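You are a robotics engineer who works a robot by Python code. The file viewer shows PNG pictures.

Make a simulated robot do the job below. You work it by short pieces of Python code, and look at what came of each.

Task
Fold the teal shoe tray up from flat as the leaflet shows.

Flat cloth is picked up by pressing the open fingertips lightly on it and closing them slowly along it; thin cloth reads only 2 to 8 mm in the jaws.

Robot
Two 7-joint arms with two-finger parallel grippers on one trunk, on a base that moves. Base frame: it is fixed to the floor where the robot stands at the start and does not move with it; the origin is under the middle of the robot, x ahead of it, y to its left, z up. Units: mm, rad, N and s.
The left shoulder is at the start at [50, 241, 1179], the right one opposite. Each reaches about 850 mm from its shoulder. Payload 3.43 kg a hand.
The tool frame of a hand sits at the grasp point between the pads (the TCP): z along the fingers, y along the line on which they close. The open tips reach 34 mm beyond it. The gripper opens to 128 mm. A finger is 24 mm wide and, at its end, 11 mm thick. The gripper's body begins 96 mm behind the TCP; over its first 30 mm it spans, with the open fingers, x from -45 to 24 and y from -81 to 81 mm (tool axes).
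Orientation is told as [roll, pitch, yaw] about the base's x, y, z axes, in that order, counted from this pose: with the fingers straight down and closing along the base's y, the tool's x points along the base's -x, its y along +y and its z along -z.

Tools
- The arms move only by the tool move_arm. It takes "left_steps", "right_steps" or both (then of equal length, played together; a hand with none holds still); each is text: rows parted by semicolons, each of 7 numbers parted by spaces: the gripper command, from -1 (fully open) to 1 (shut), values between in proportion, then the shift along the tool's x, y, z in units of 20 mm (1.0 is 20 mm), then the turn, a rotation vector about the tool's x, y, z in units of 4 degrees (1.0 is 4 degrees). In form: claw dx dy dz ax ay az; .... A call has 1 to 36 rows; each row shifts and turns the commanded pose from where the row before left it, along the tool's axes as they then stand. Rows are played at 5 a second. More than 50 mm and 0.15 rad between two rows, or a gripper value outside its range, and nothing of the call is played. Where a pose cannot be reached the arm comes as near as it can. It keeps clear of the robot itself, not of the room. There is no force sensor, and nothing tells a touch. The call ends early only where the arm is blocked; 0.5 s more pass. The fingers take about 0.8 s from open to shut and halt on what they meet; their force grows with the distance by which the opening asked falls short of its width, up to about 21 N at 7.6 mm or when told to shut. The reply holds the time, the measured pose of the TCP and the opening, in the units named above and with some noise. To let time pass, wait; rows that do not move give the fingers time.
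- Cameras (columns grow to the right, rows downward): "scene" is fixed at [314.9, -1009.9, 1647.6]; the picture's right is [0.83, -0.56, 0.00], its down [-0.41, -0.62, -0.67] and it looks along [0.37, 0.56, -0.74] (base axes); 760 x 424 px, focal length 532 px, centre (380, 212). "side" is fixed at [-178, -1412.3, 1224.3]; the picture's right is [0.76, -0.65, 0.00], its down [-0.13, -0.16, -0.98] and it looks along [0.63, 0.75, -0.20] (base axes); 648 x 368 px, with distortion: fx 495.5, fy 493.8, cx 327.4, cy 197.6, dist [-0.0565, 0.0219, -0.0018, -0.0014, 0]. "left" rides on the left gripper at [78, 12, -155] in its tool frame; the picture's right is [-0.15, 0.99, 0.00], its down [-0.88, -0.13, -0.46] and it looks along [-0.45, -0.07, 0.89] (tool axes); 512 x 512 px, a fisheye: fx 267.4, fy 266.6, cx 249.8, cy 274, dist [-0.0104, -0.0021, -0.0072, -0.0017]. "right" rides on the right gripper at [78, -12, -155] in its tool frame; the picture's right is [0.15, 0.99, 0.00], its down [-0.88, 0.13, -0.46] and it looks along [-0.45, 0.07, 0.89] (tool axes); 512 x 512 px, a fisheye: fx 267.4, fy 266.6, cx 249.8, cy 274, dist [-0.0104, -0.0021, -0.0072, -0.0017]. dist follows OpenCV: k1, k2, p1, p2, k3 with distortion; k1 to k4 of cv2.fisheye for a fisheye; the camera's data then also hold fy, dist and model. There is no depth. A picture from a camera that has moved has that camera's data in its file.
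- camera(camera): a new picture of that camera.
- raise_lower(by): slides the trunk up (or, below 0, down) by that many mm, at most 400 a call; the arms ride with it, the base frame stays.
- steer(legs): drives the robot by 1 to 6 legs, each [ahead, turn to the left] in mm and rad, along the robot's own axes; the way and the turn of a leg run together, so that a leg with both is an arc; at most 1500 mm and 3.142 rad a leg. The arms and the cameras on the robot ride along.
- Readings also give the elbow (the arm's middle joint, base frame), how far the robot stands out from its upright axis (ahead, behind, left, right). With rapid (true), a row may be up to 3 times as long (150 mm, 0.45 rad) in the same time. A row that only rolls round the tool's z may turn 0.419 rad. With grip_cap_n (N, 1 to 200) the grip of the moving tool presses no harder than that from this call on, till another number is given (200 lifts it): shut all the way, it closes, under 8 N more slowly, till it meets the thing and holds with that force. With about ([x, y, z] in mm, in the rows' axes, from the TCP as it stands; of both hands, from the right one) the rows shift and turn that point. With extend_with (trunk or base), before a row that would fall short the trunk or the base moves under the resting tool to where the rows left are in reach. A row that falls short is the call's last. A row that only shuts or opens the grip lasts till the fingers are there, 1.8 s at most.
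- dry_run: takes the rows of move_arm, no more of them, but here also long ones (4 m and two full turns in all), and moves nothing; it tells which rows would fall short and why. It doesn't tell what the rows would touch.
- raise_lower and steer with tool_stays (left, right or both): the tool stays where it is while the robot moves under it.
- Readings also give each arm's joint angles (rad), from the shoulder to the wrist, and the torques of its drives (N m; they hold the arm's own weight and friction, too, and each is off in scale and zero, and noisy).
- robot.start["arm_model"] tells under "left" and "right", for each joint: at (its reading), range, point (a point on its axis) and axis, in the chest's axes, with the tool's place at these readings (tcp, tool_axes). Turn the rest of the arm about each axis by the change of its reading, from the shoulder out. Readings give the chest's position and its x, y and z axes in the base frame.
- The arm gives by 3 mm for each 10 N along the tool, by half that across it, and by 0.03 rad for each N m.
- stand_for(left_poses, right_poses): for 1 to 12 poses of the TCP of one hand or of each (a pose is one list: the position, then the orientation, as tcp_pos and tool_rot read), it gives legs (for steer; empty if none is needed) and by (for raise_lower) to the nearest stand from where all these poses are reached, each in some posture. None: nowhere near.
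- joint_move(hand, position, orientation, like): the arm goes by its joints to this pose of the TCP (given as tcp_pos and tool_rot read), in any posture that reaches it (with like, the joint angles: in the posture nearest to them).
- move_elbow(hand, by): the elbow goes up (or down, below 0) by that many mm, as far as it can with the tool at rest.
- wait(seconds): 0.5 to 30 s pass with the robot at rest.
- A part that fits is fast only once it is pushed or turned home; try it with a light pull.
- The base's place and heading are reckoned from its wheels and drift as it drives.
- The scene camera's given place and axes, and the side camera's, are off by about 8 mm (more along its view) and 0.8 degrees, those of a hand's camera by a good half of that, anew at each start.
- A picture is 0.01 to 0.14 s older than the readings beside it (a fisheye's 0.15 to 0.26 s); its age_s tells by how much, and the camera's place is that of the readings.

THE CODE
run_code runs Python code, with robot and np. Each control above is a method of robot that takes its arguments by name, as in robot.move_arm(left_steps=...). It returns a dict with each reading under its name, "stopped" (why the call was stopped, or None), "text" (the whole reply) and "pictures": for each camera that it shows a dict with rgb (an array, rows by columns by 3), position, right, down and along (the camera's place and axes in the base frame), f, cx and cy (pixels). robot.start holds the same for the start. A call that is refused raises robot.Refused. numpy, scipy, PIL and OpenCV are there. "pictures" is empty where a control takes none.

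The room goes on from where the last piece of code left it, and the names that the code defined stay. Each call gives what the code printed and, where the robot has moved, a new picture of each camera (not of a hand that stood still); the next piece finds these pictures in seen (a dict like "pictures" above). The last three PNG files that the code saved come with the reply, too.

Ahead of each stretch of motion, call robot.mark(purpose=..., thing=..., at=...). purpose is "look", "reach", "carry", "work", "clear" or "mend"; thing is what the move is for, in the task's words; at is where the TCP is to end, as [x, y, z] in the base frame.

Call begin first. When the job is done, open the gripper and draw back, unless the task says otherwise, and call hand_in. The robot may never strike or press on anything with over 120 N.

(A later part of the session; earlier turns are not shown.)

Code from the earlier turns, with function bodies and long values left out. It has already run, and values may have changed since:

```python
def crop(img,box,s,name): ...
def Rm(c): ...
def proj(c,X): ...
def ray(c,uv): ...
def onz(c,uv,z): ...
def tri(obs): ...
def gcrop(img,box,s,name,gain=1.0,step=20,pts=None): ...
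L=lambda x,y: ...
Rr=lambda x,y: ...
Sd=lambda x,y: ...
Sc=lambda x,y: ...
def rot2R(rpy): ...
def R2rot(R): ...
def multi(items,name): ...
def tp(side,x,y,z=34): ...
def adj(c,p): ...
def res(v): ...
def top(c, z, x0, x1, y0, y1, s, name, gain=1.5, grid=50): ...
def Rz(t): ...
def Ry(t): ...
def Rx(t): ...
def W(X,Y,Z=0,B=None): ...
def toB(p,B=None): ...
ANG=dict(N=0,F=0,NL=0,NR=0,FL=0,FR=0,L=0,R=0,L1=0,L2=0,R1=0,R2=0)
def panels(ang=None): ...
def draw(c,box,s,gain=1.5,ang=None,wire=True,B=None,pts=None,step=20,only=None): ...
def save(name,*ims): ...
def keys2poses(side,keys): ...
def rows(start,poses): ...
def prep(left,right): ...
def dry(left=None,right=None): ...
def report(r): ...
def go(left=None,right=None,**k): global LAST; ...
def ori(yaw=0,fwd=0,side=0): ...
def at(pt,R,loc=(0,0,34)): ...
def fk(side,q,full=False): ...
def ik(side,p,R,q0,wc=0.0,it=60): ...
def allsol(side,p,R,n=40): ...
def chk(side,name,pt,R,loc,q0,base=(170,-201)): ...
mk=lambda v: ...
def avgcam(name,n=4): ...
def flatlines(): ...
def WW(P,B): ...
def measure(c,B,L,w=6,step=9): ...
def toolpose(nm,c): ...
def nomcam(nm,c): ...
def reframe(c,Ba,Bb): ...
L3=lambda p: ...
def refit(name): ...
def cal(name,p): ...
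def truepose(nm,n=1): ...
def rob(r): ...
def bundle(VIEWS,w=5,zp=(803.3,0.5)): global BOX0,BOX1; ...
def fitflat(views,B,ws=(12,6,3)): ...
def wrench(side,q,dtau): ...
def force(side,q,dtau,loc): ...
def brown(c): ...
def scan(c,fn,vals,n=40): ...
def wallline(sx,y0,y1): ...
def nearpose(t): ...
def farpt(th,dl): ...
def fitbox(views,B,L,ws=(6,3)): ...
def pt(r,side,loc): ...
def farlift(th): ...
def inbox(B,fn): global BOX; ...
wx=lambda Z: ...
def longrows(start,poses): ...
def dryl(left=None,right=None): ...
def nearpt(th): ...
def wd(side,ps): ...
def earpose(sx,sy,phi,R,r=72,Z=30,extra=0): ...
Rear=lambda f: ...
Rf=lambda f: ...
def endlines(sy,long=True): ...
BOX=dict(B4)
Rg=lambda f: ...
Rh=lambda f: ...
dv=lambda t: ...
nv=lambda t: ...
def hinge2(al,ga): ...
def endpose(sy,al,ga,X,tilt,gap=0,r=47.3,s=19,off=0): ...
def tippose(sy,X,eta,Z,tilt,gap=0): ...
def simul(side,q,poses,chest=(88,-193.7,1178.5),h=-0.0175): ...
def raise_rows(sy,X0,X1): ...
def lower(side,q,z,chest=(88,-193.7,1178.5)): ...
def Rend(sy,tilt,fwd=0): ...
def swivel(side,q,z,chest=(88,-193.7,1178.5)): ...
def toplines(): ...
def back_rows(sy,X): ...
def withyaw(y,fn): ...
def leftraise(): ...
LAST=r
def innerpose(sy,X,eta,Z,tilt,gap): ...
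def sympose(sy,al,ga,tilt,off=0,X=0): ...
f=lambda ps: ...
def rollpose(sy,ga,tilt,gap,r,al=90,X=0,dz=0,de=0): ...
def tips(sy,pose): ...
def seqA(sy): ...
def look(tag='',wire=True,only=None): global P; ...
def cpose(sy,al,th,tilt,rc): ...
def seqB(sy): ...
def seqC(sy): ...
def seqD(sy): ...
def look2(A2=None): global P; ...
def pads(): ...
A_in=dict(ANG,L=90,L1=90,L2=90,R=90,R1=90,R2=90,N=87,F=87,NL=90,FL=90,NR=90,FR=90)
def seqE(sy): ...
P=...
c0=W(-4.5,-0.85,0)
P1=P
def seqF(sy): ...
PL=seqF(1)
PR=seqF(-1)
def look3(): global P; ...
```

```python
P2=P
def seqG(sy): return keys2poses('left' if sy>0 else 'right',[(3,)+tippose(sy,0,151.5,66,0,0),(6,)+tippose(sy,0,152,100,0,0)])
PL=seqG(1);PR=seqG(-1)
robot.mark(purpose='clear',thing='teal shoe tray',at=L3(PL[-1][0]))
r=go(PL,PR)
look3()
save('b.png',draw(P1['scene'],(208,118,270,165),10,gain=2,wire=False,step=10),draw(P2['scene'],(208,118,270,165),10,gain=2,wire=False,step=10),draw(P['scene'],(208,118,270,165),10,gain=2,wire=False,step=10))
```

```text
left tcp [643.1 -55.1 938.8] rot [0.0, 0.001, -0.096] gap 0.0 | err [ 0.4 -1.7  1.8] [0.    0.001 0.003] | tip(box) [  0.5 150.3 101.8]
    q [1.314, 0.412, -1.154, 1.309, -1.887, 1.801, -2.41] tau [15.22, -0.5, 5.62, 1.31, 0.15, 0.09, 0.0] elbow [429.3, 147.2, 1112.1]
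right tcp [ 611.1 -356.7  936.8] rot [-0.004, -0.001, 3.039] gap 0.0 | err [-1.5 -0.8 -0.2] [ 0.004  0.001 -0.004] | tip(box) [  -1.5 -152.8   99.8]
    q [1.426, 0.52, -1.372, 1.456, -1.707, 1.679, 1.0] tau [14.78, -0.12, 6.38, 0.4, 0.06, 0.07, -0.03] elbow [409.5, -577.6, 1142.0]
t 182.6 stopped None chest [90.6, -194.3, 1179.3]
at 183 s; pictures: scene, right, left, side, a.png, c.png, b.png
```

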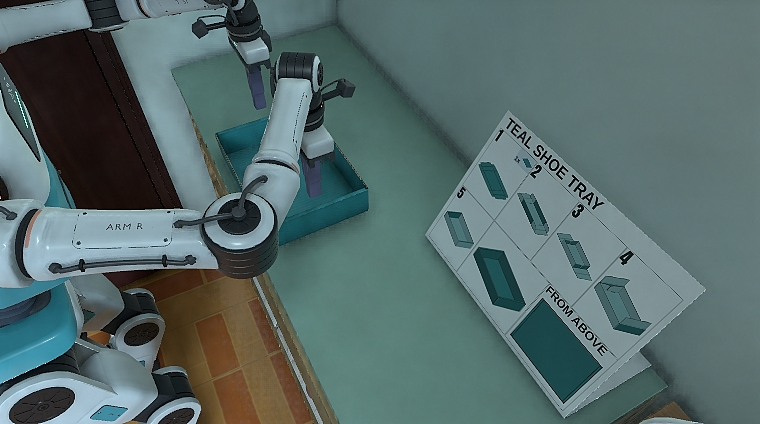

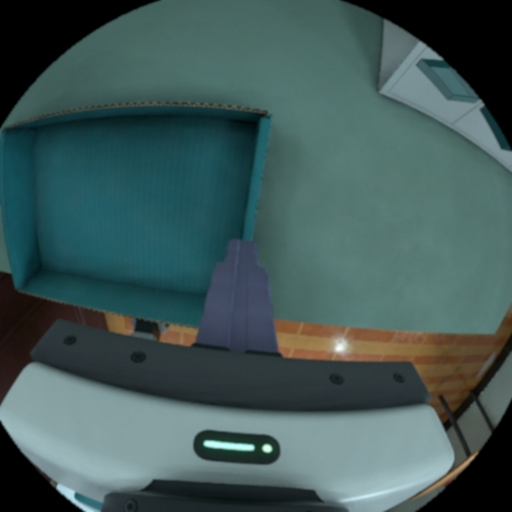

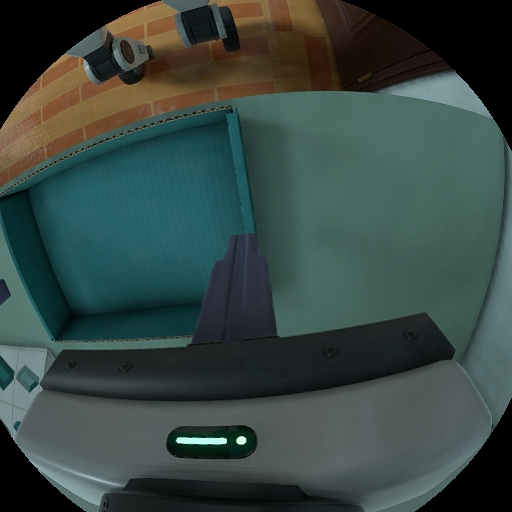

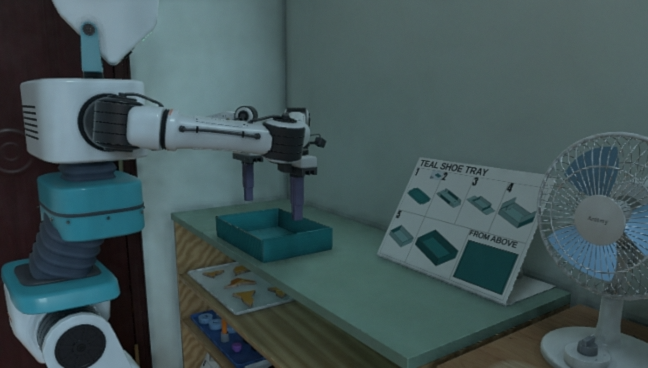

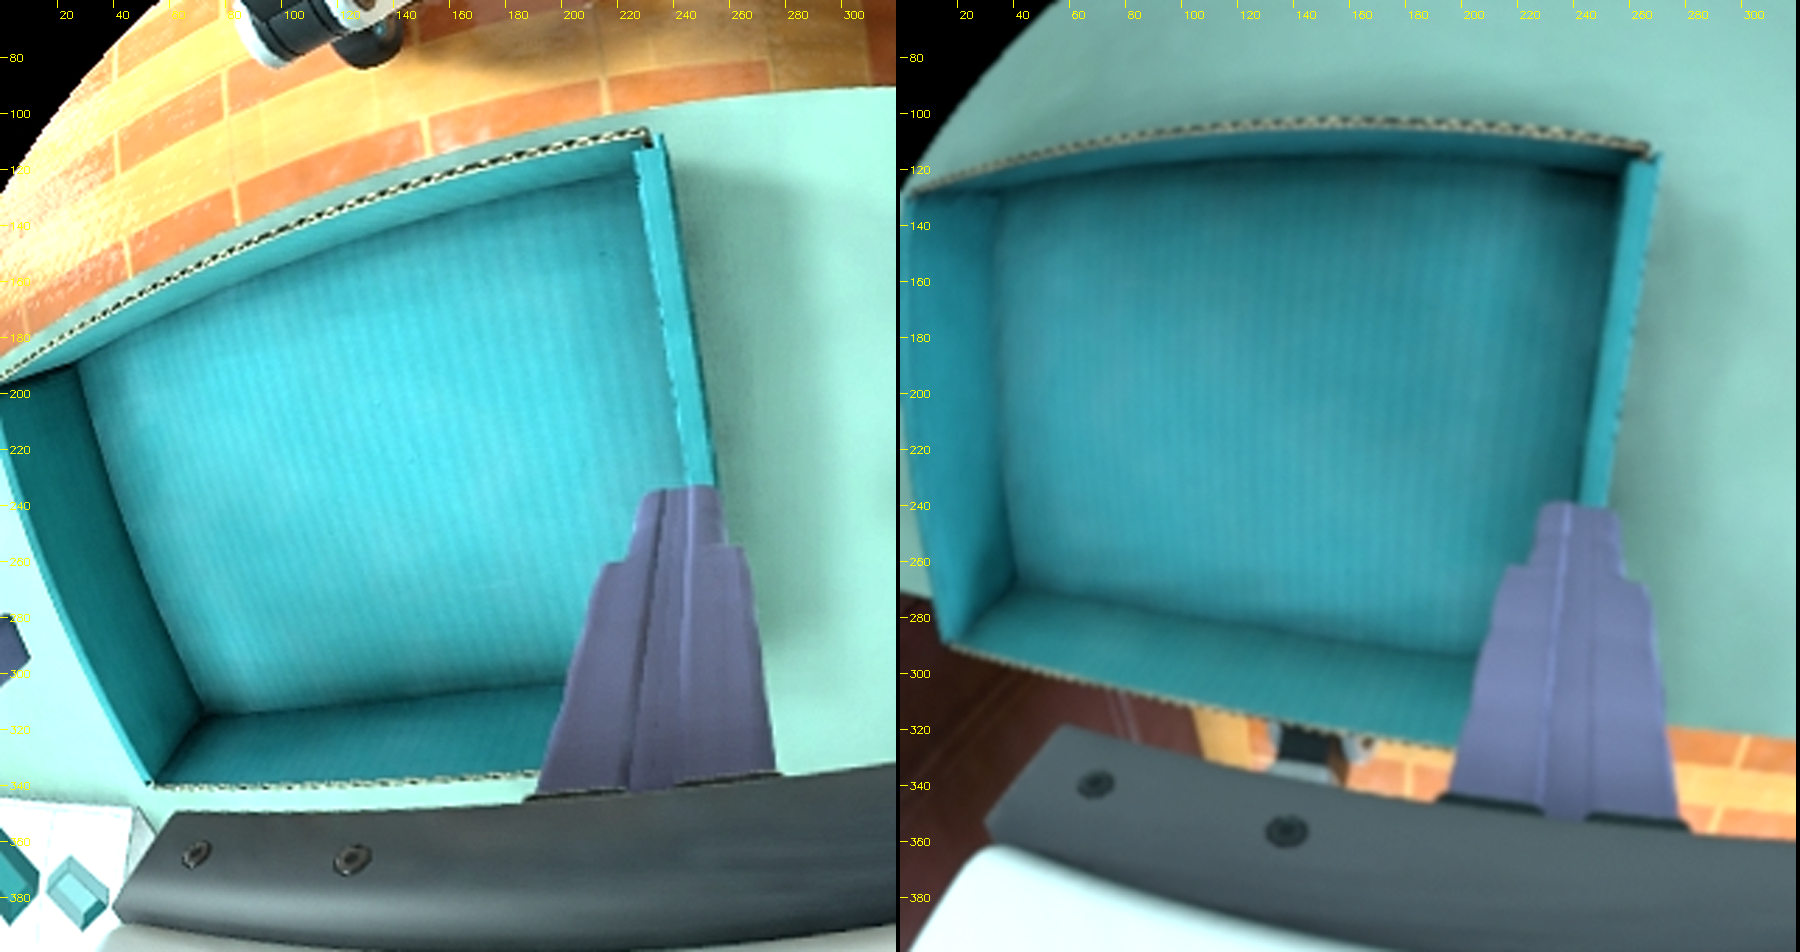

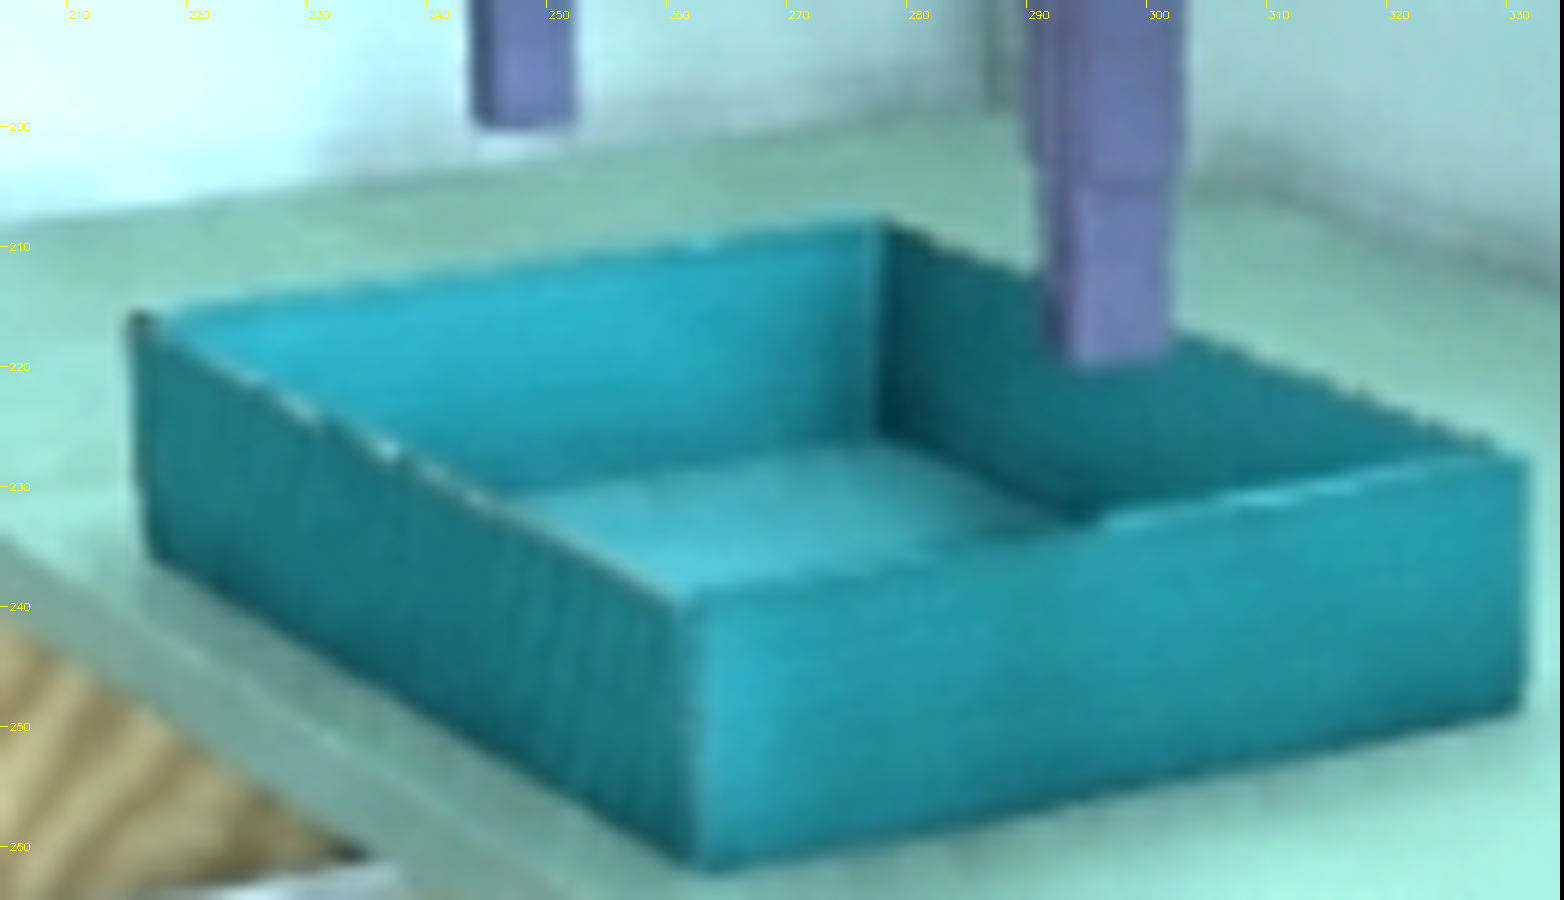

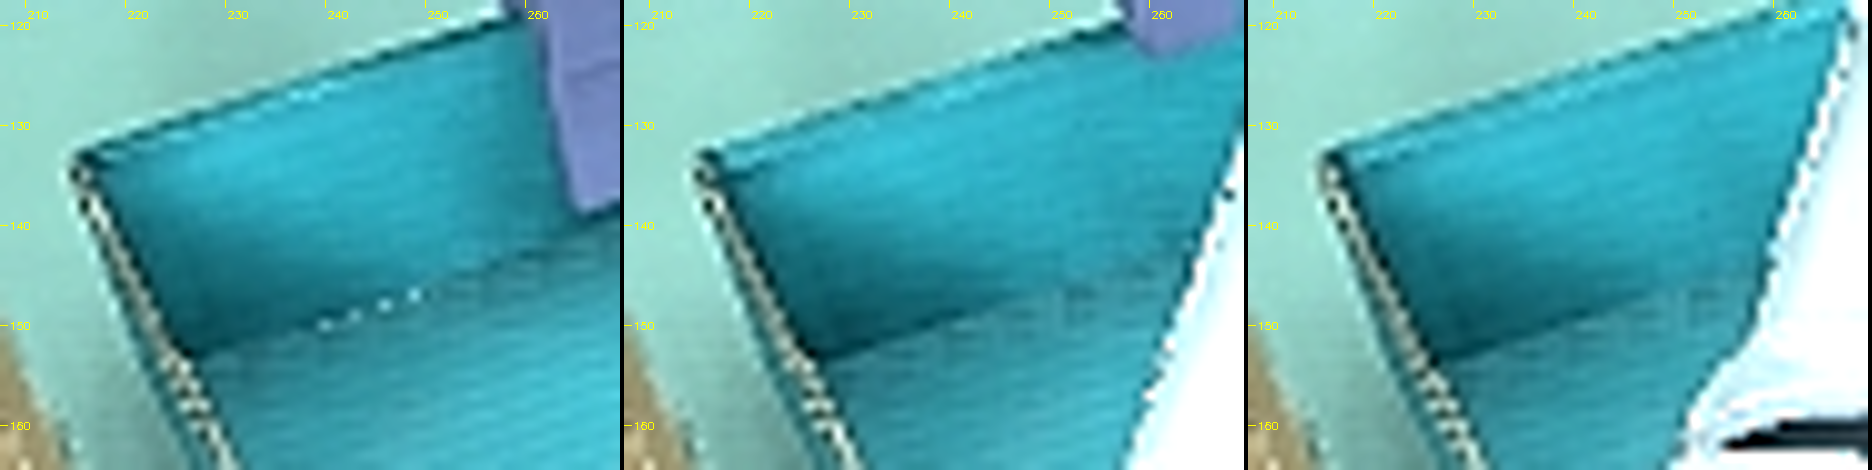

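```python
ANG.update(A_in);ANG.update(N=88,F=88)
save('a.png',draw(P['left'],(0,90,280,360),3.4,gain=2.2,only=['floor','N','F','L','R','Li','Ri']),draw(P['right'],(0,90,280,360),3.4,gain=1.8,only=['floor','N','F','L','R','Li','Ri']))
save('b.png',draw(P['scene'],(420,100,715,424),3,gain=1.8,wire=False,step=0),draw(P['side'],(370,150,560,310),5,gain=2.2,wire=False,step=0))
save('c.png',draw(P['left'],(10,180,95,330),6.3,gain=3,wire=False,step=0),draw(P['right'],(0,120,85,290),5.6,gain=2.3,wire=False,step=0))
# lean of the long walls: top edge (Z=61.5) and foot (Z=0) as seen by the near hand camera
def col(c,u,v0,v1): return c['rgb'][v0:v1,u-2:u+3].astype(float).mean(1)
for n,u,v0,v1 in(('left',200,100,135),('right',200,95,130)):
    a=col(P[n],u,v0,v1);print(n,[(v0+i,int(x[0]),int(x[2])) for i,x in enumerate(a)])
```

```text
left [(100, 119, 43), (101, 119, 44), (102, 116, 48), (103, 107, 58), (104, 90, 70), (105, 74, 80), (106, 68, 87), (107, 65, 87), (108, 63, 85), (109, 63, 81), (110, 62, 70), (111, 75, 73), (112, 64, 60), (113, 75, 83), (114, 51, 80), (115, 32, 77), (116, 27, 80), (117, 26, 79), (118, 26, 77), (119, 25, 75), (120, 24, 73), (121, 24, 71), (122, 21, 66), (123, 22, 64), (124, 23, 62), (125, 16, 52), (126, 9, 44), (127, 14, 50), (128, 15, 52), (129, 18, 57), (130, 19, 59), (131, 20, 62), (132, 21, 64), (133, 21, 66), (134, 21, 68)]
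right [(95, 63, 89), (96, 61, 87), (97, 60, 85), (98, 58, 83), (99, 58, 82), (100, 57, 80), (101, 57, 77), (102, 59, 73), (103, 58, 64), (104, 62, 62), (105, 69, 70), (106, 60, 71), (107, 37, 61), (108, 20, 55), (109, 15, 56), (110, 13, 56), (111, 12, 53), (112, 11, 50), (113, 10, 48), (114, 10, 44), (115, 8, 40), (116, 7, 38), (117, 8, 38), (118, 9, 41), (119, 11, 43), (120, 12, 46), (121, 12, 47), (122, 12, 48), (123, 13, 49), (124, 14, 51), (125, 15, 53), (126, 16, 55), (127, 17, 58), (128, 19, 60), (129, 19, 62)]
at 183 s; pictures: a.png, b.png, c.png
```

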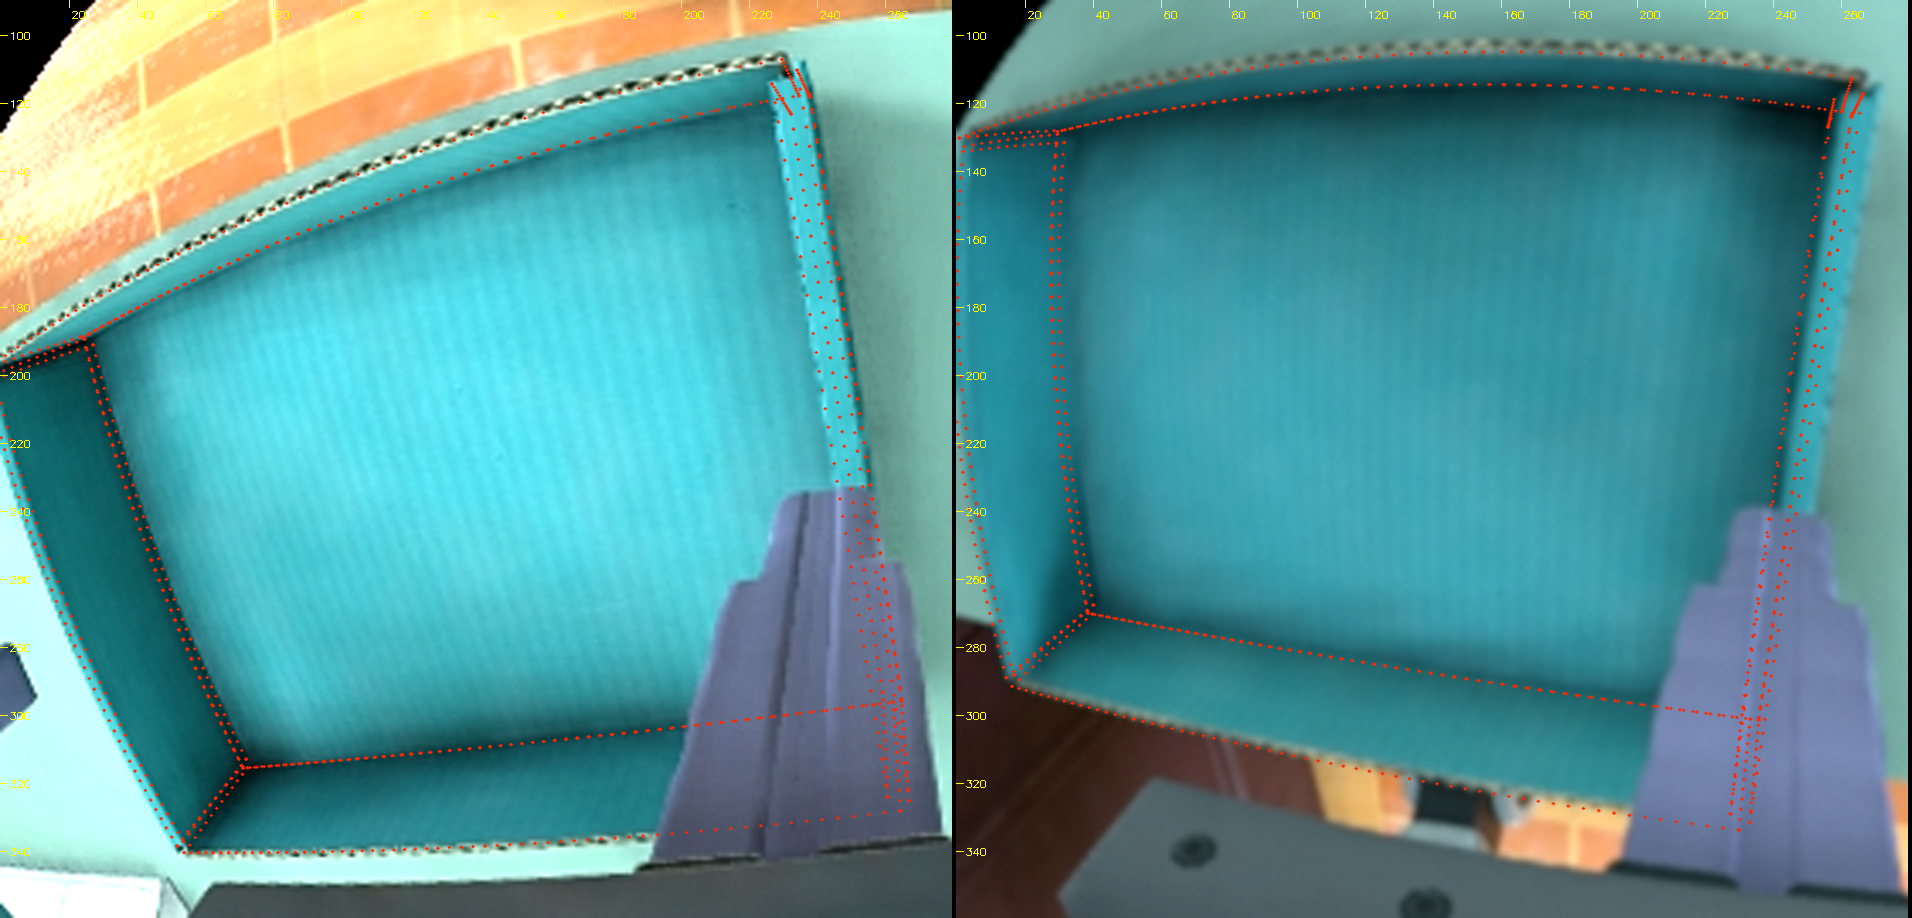

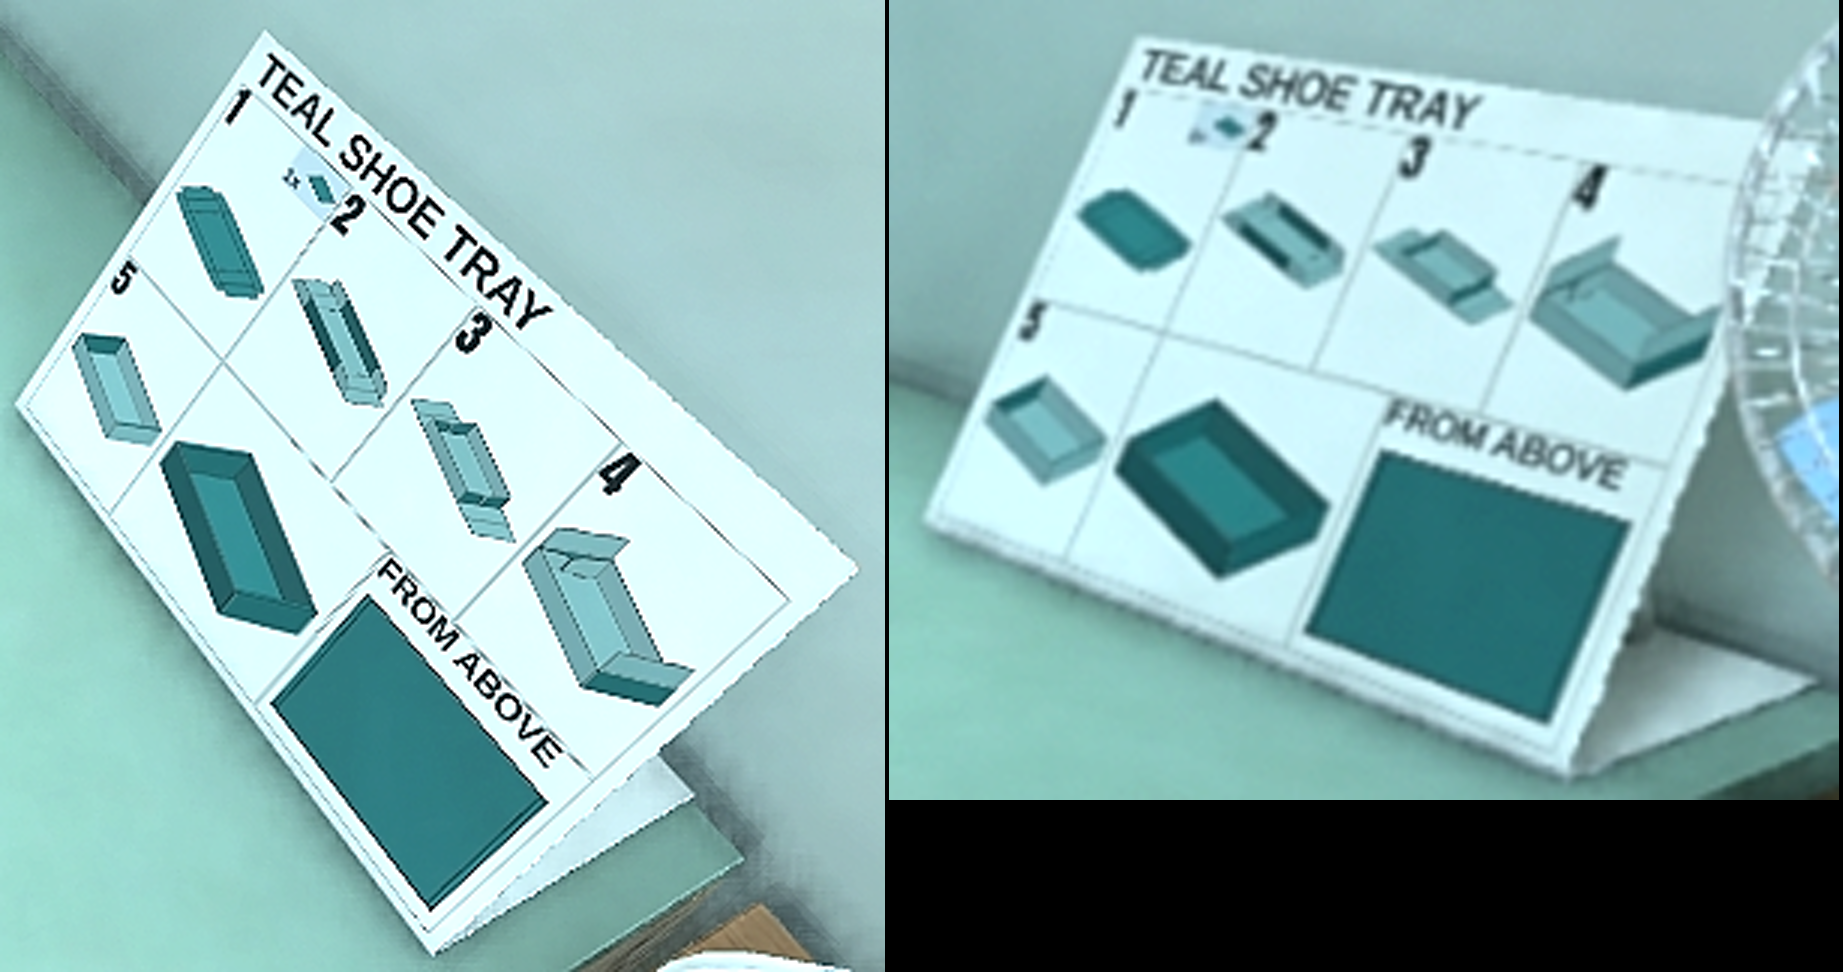

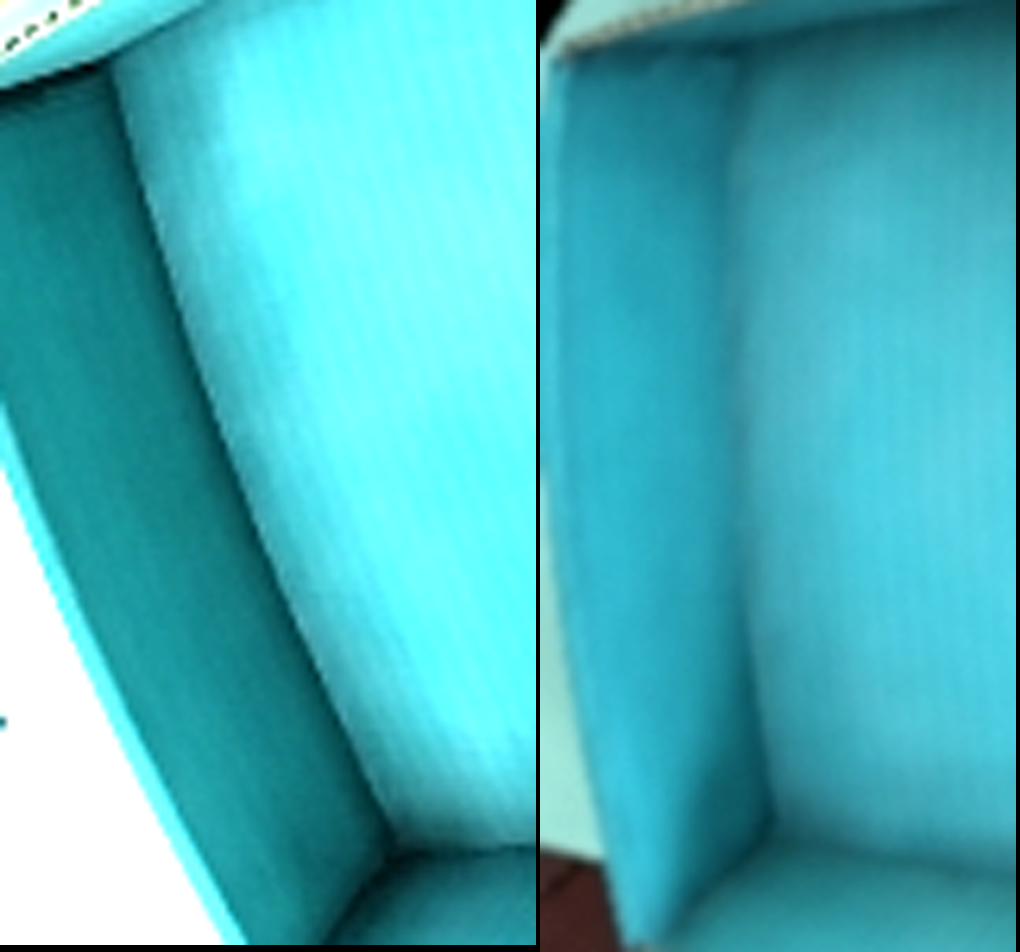

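```python
def seqH(sy): return keys2poses('left' if sy>0 else 'right',[(4,)+tippose(sy,-30,156,155,0,64),(8,)+tippose(sy,-95,162,205,0,128)])
PL=seqH(1);PR=seqH(-1)
ok=True
for s,PP in(('left',PL),('right',PR)):
    o=simul(s,np.array(LAST[s+'_joint angles']),PP)
    print(s,o[-1][0].round(2),o[-1][1].round(0),np.round(o[-1][2],3))
    if s=='left' and max(x[1][1] for x in o)>270: ok=False
if ok and dryl(PL,PR):
    robot.mark(purpose='clear',thing='teal shoe tray',at=L3(PL[-1][0]))
    r=go(PL,PR)
    P={n:cal(n,avgcam(n,5)) for n in ['scene','side','left','right']}
    save('a.png',draw(P['left'],(30,100,320,380),3.2,gain=2.2,wire=False),draw(P['right'],(30,40,320,320),3.2,gain=1.8,wire=False))
    save('b.png',draw(P['scene'],(200,100,380,260),5,gain=1.8,wire=False),draw(P['side'],(205,180,340,270),7,gain=2.5,wire=False))
```

```text
left [ 1.44  0.6  -1.07  1.73 -1.62  2.01 -2.13] [ 410.  201. 1152.] 0.018
right [ 1.57  0.65 -1.25  1.83 -1.49  1.88  1.28] [ 389. -612. 1184.] 0.0
every row is in reach 
left tcp [ 549.8  -35.1 1043.3] rot [-0.001, -0.004, -0.095] gap 127.8 | err [ 0.7 -1.1  1.3] [-0.001 -0.004  0.004] | tip(box) [-94.1 161.  206.3]
    q [1.707, 0.667, -1.422, 1.731, -1.428, 1.78, -2.135] tau [12.06, -1.1, 5.86, -1.16, 0.15, 0.02, 0.0] elbow [401.2, 218.5, 1213.5]
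right tcp [ 515.3 -356.5 1041.6] rot [0.0, 0.002, 3.04] gap 127.7 | err [-1.8 -0.  -0.4] [-0.    -0.002 -0.003] | tip(box) [ -96.7 -162.2  204.6]
    q [1.717, 0.681, -1.424, 1.848, -1.396, 1.766, 1.278] tau [11.92, -0.64, 6.58, -1.16, 0.06, 0.13, -0.05] elbow [385.8, -620.2, 1217.4]
t 184.7 stopped None chest [89.9, -194.8, 1176.2]
at 185 s; pictures: scene, right, left, side, a.png, b.png
```

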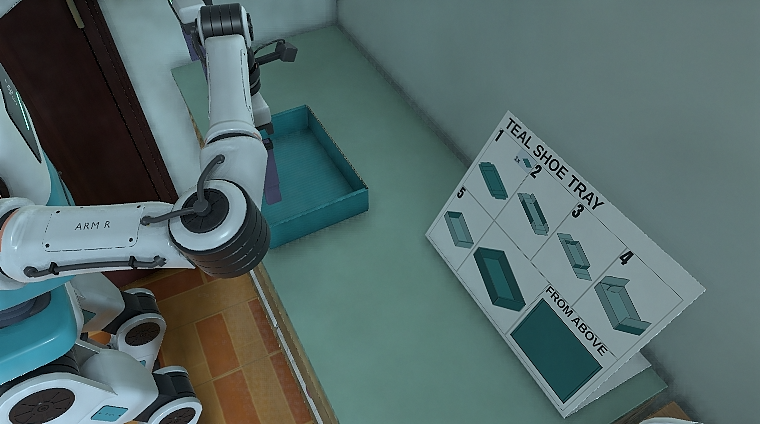

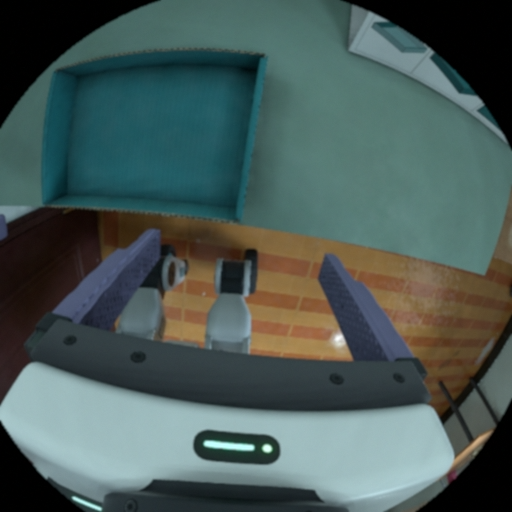

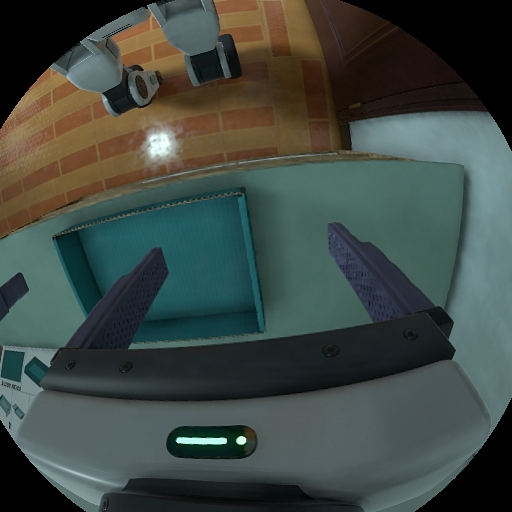

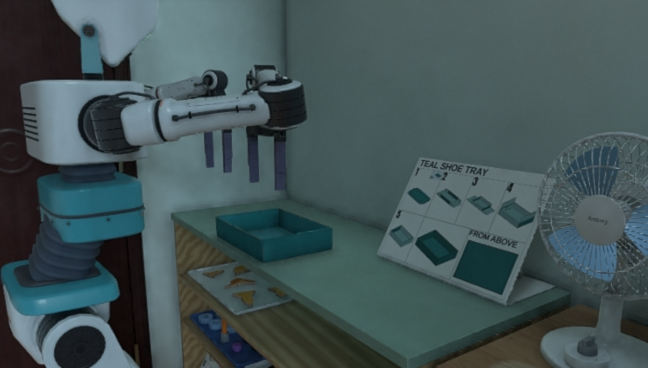

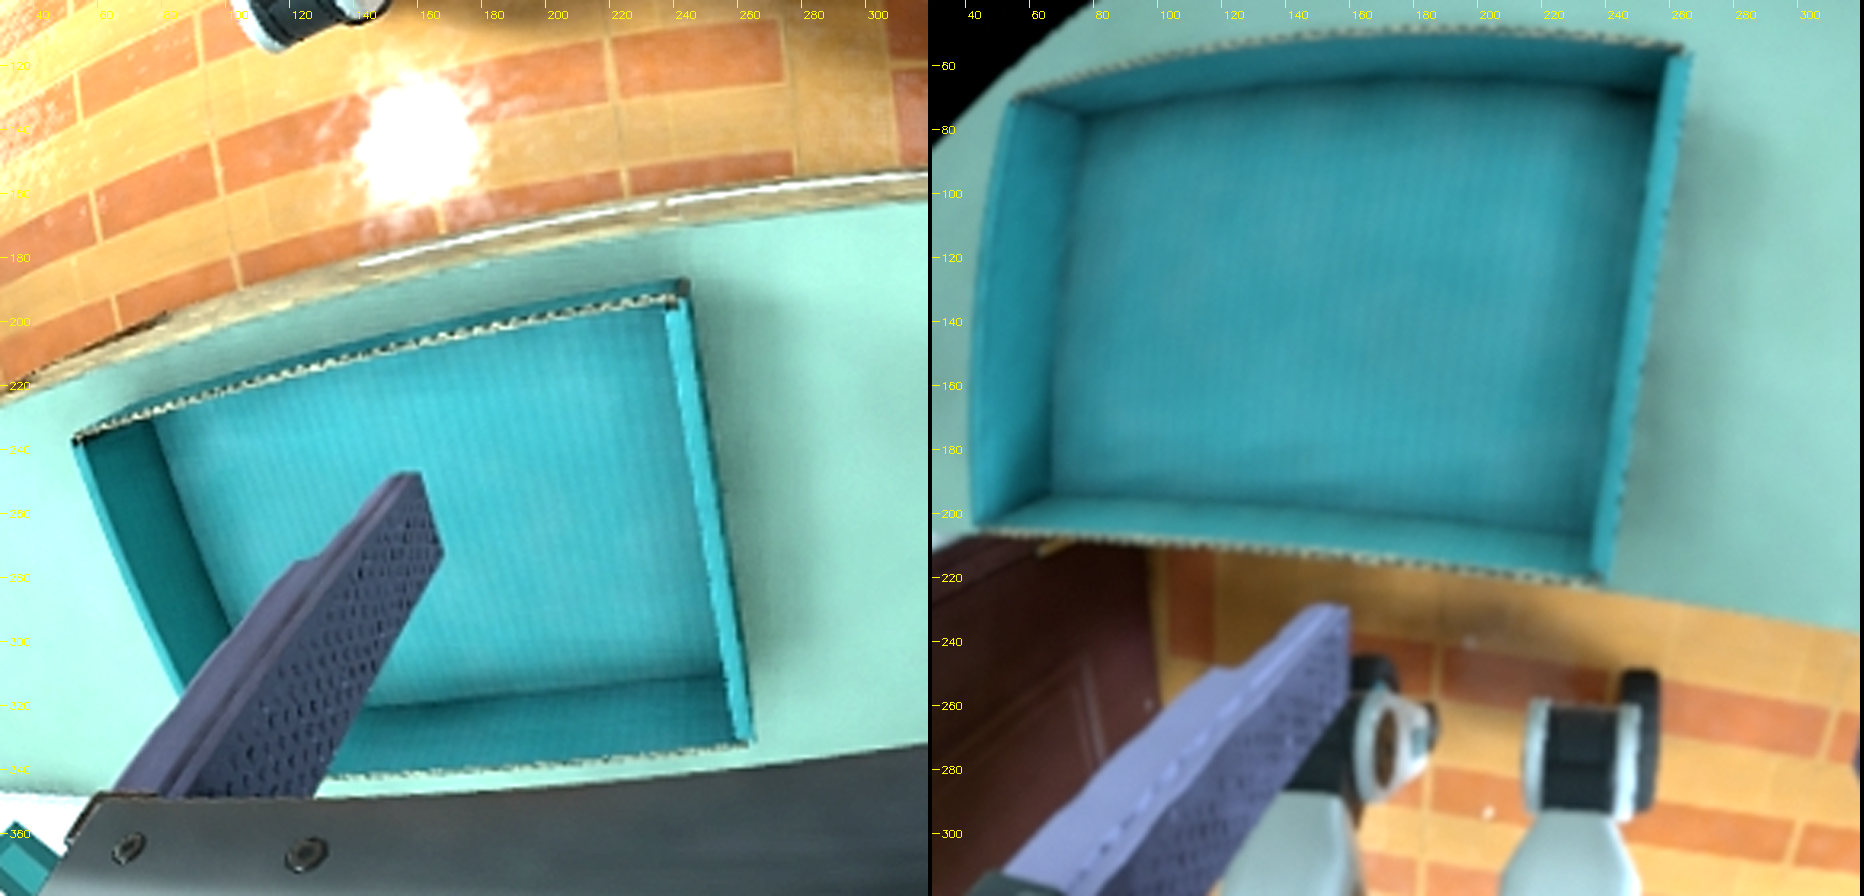

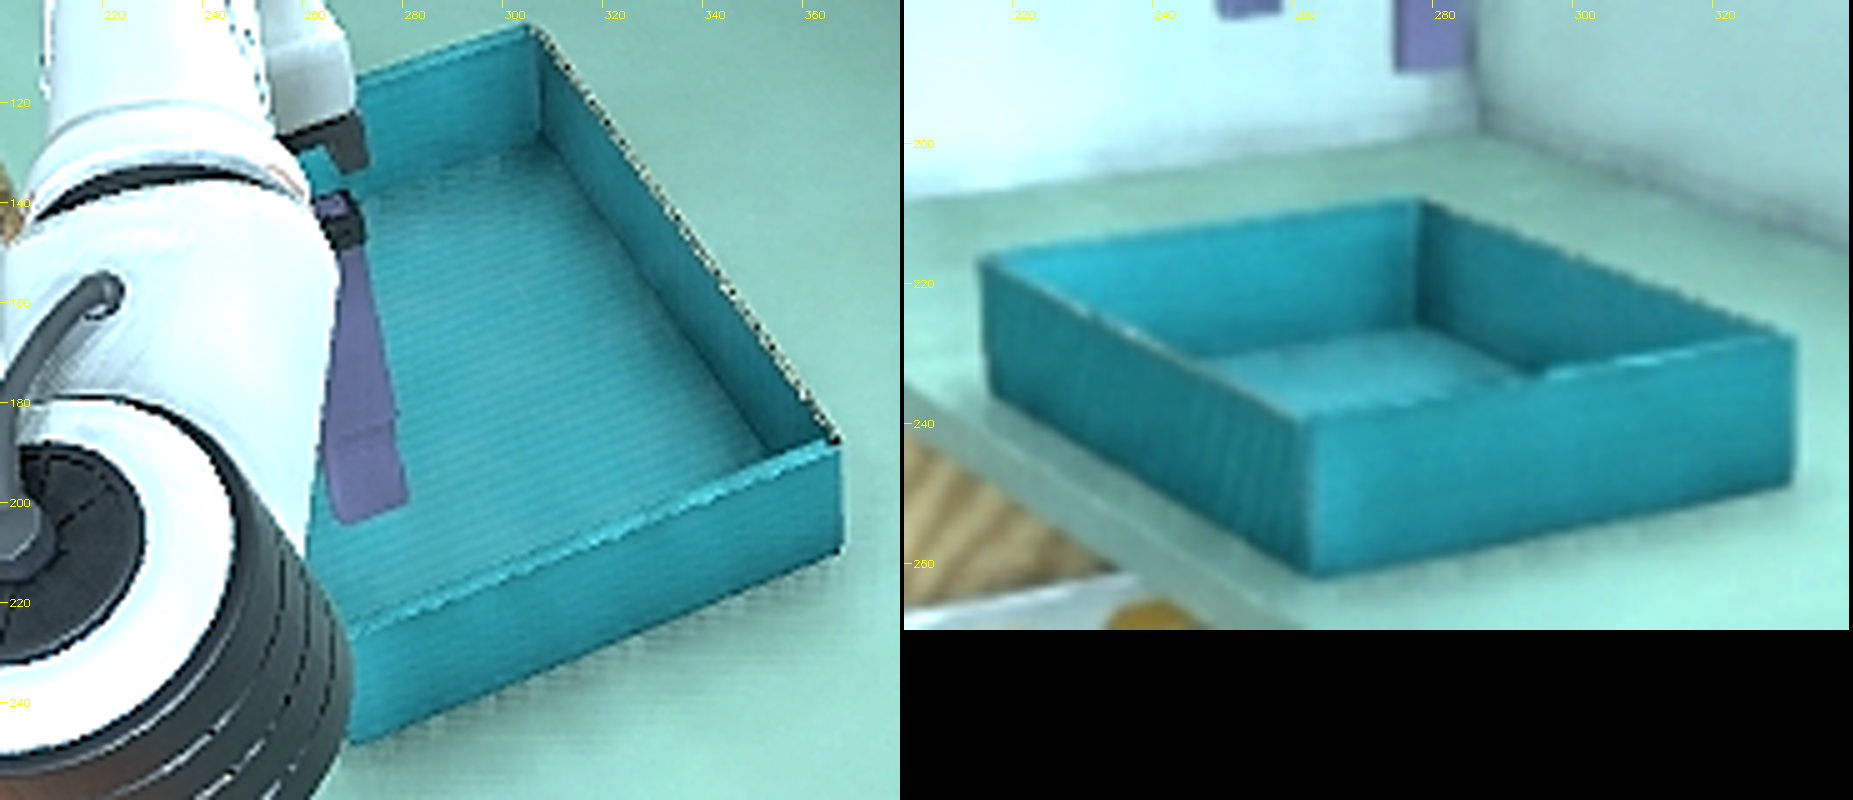

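Request:
hand_in()

```text
Handed in.
```

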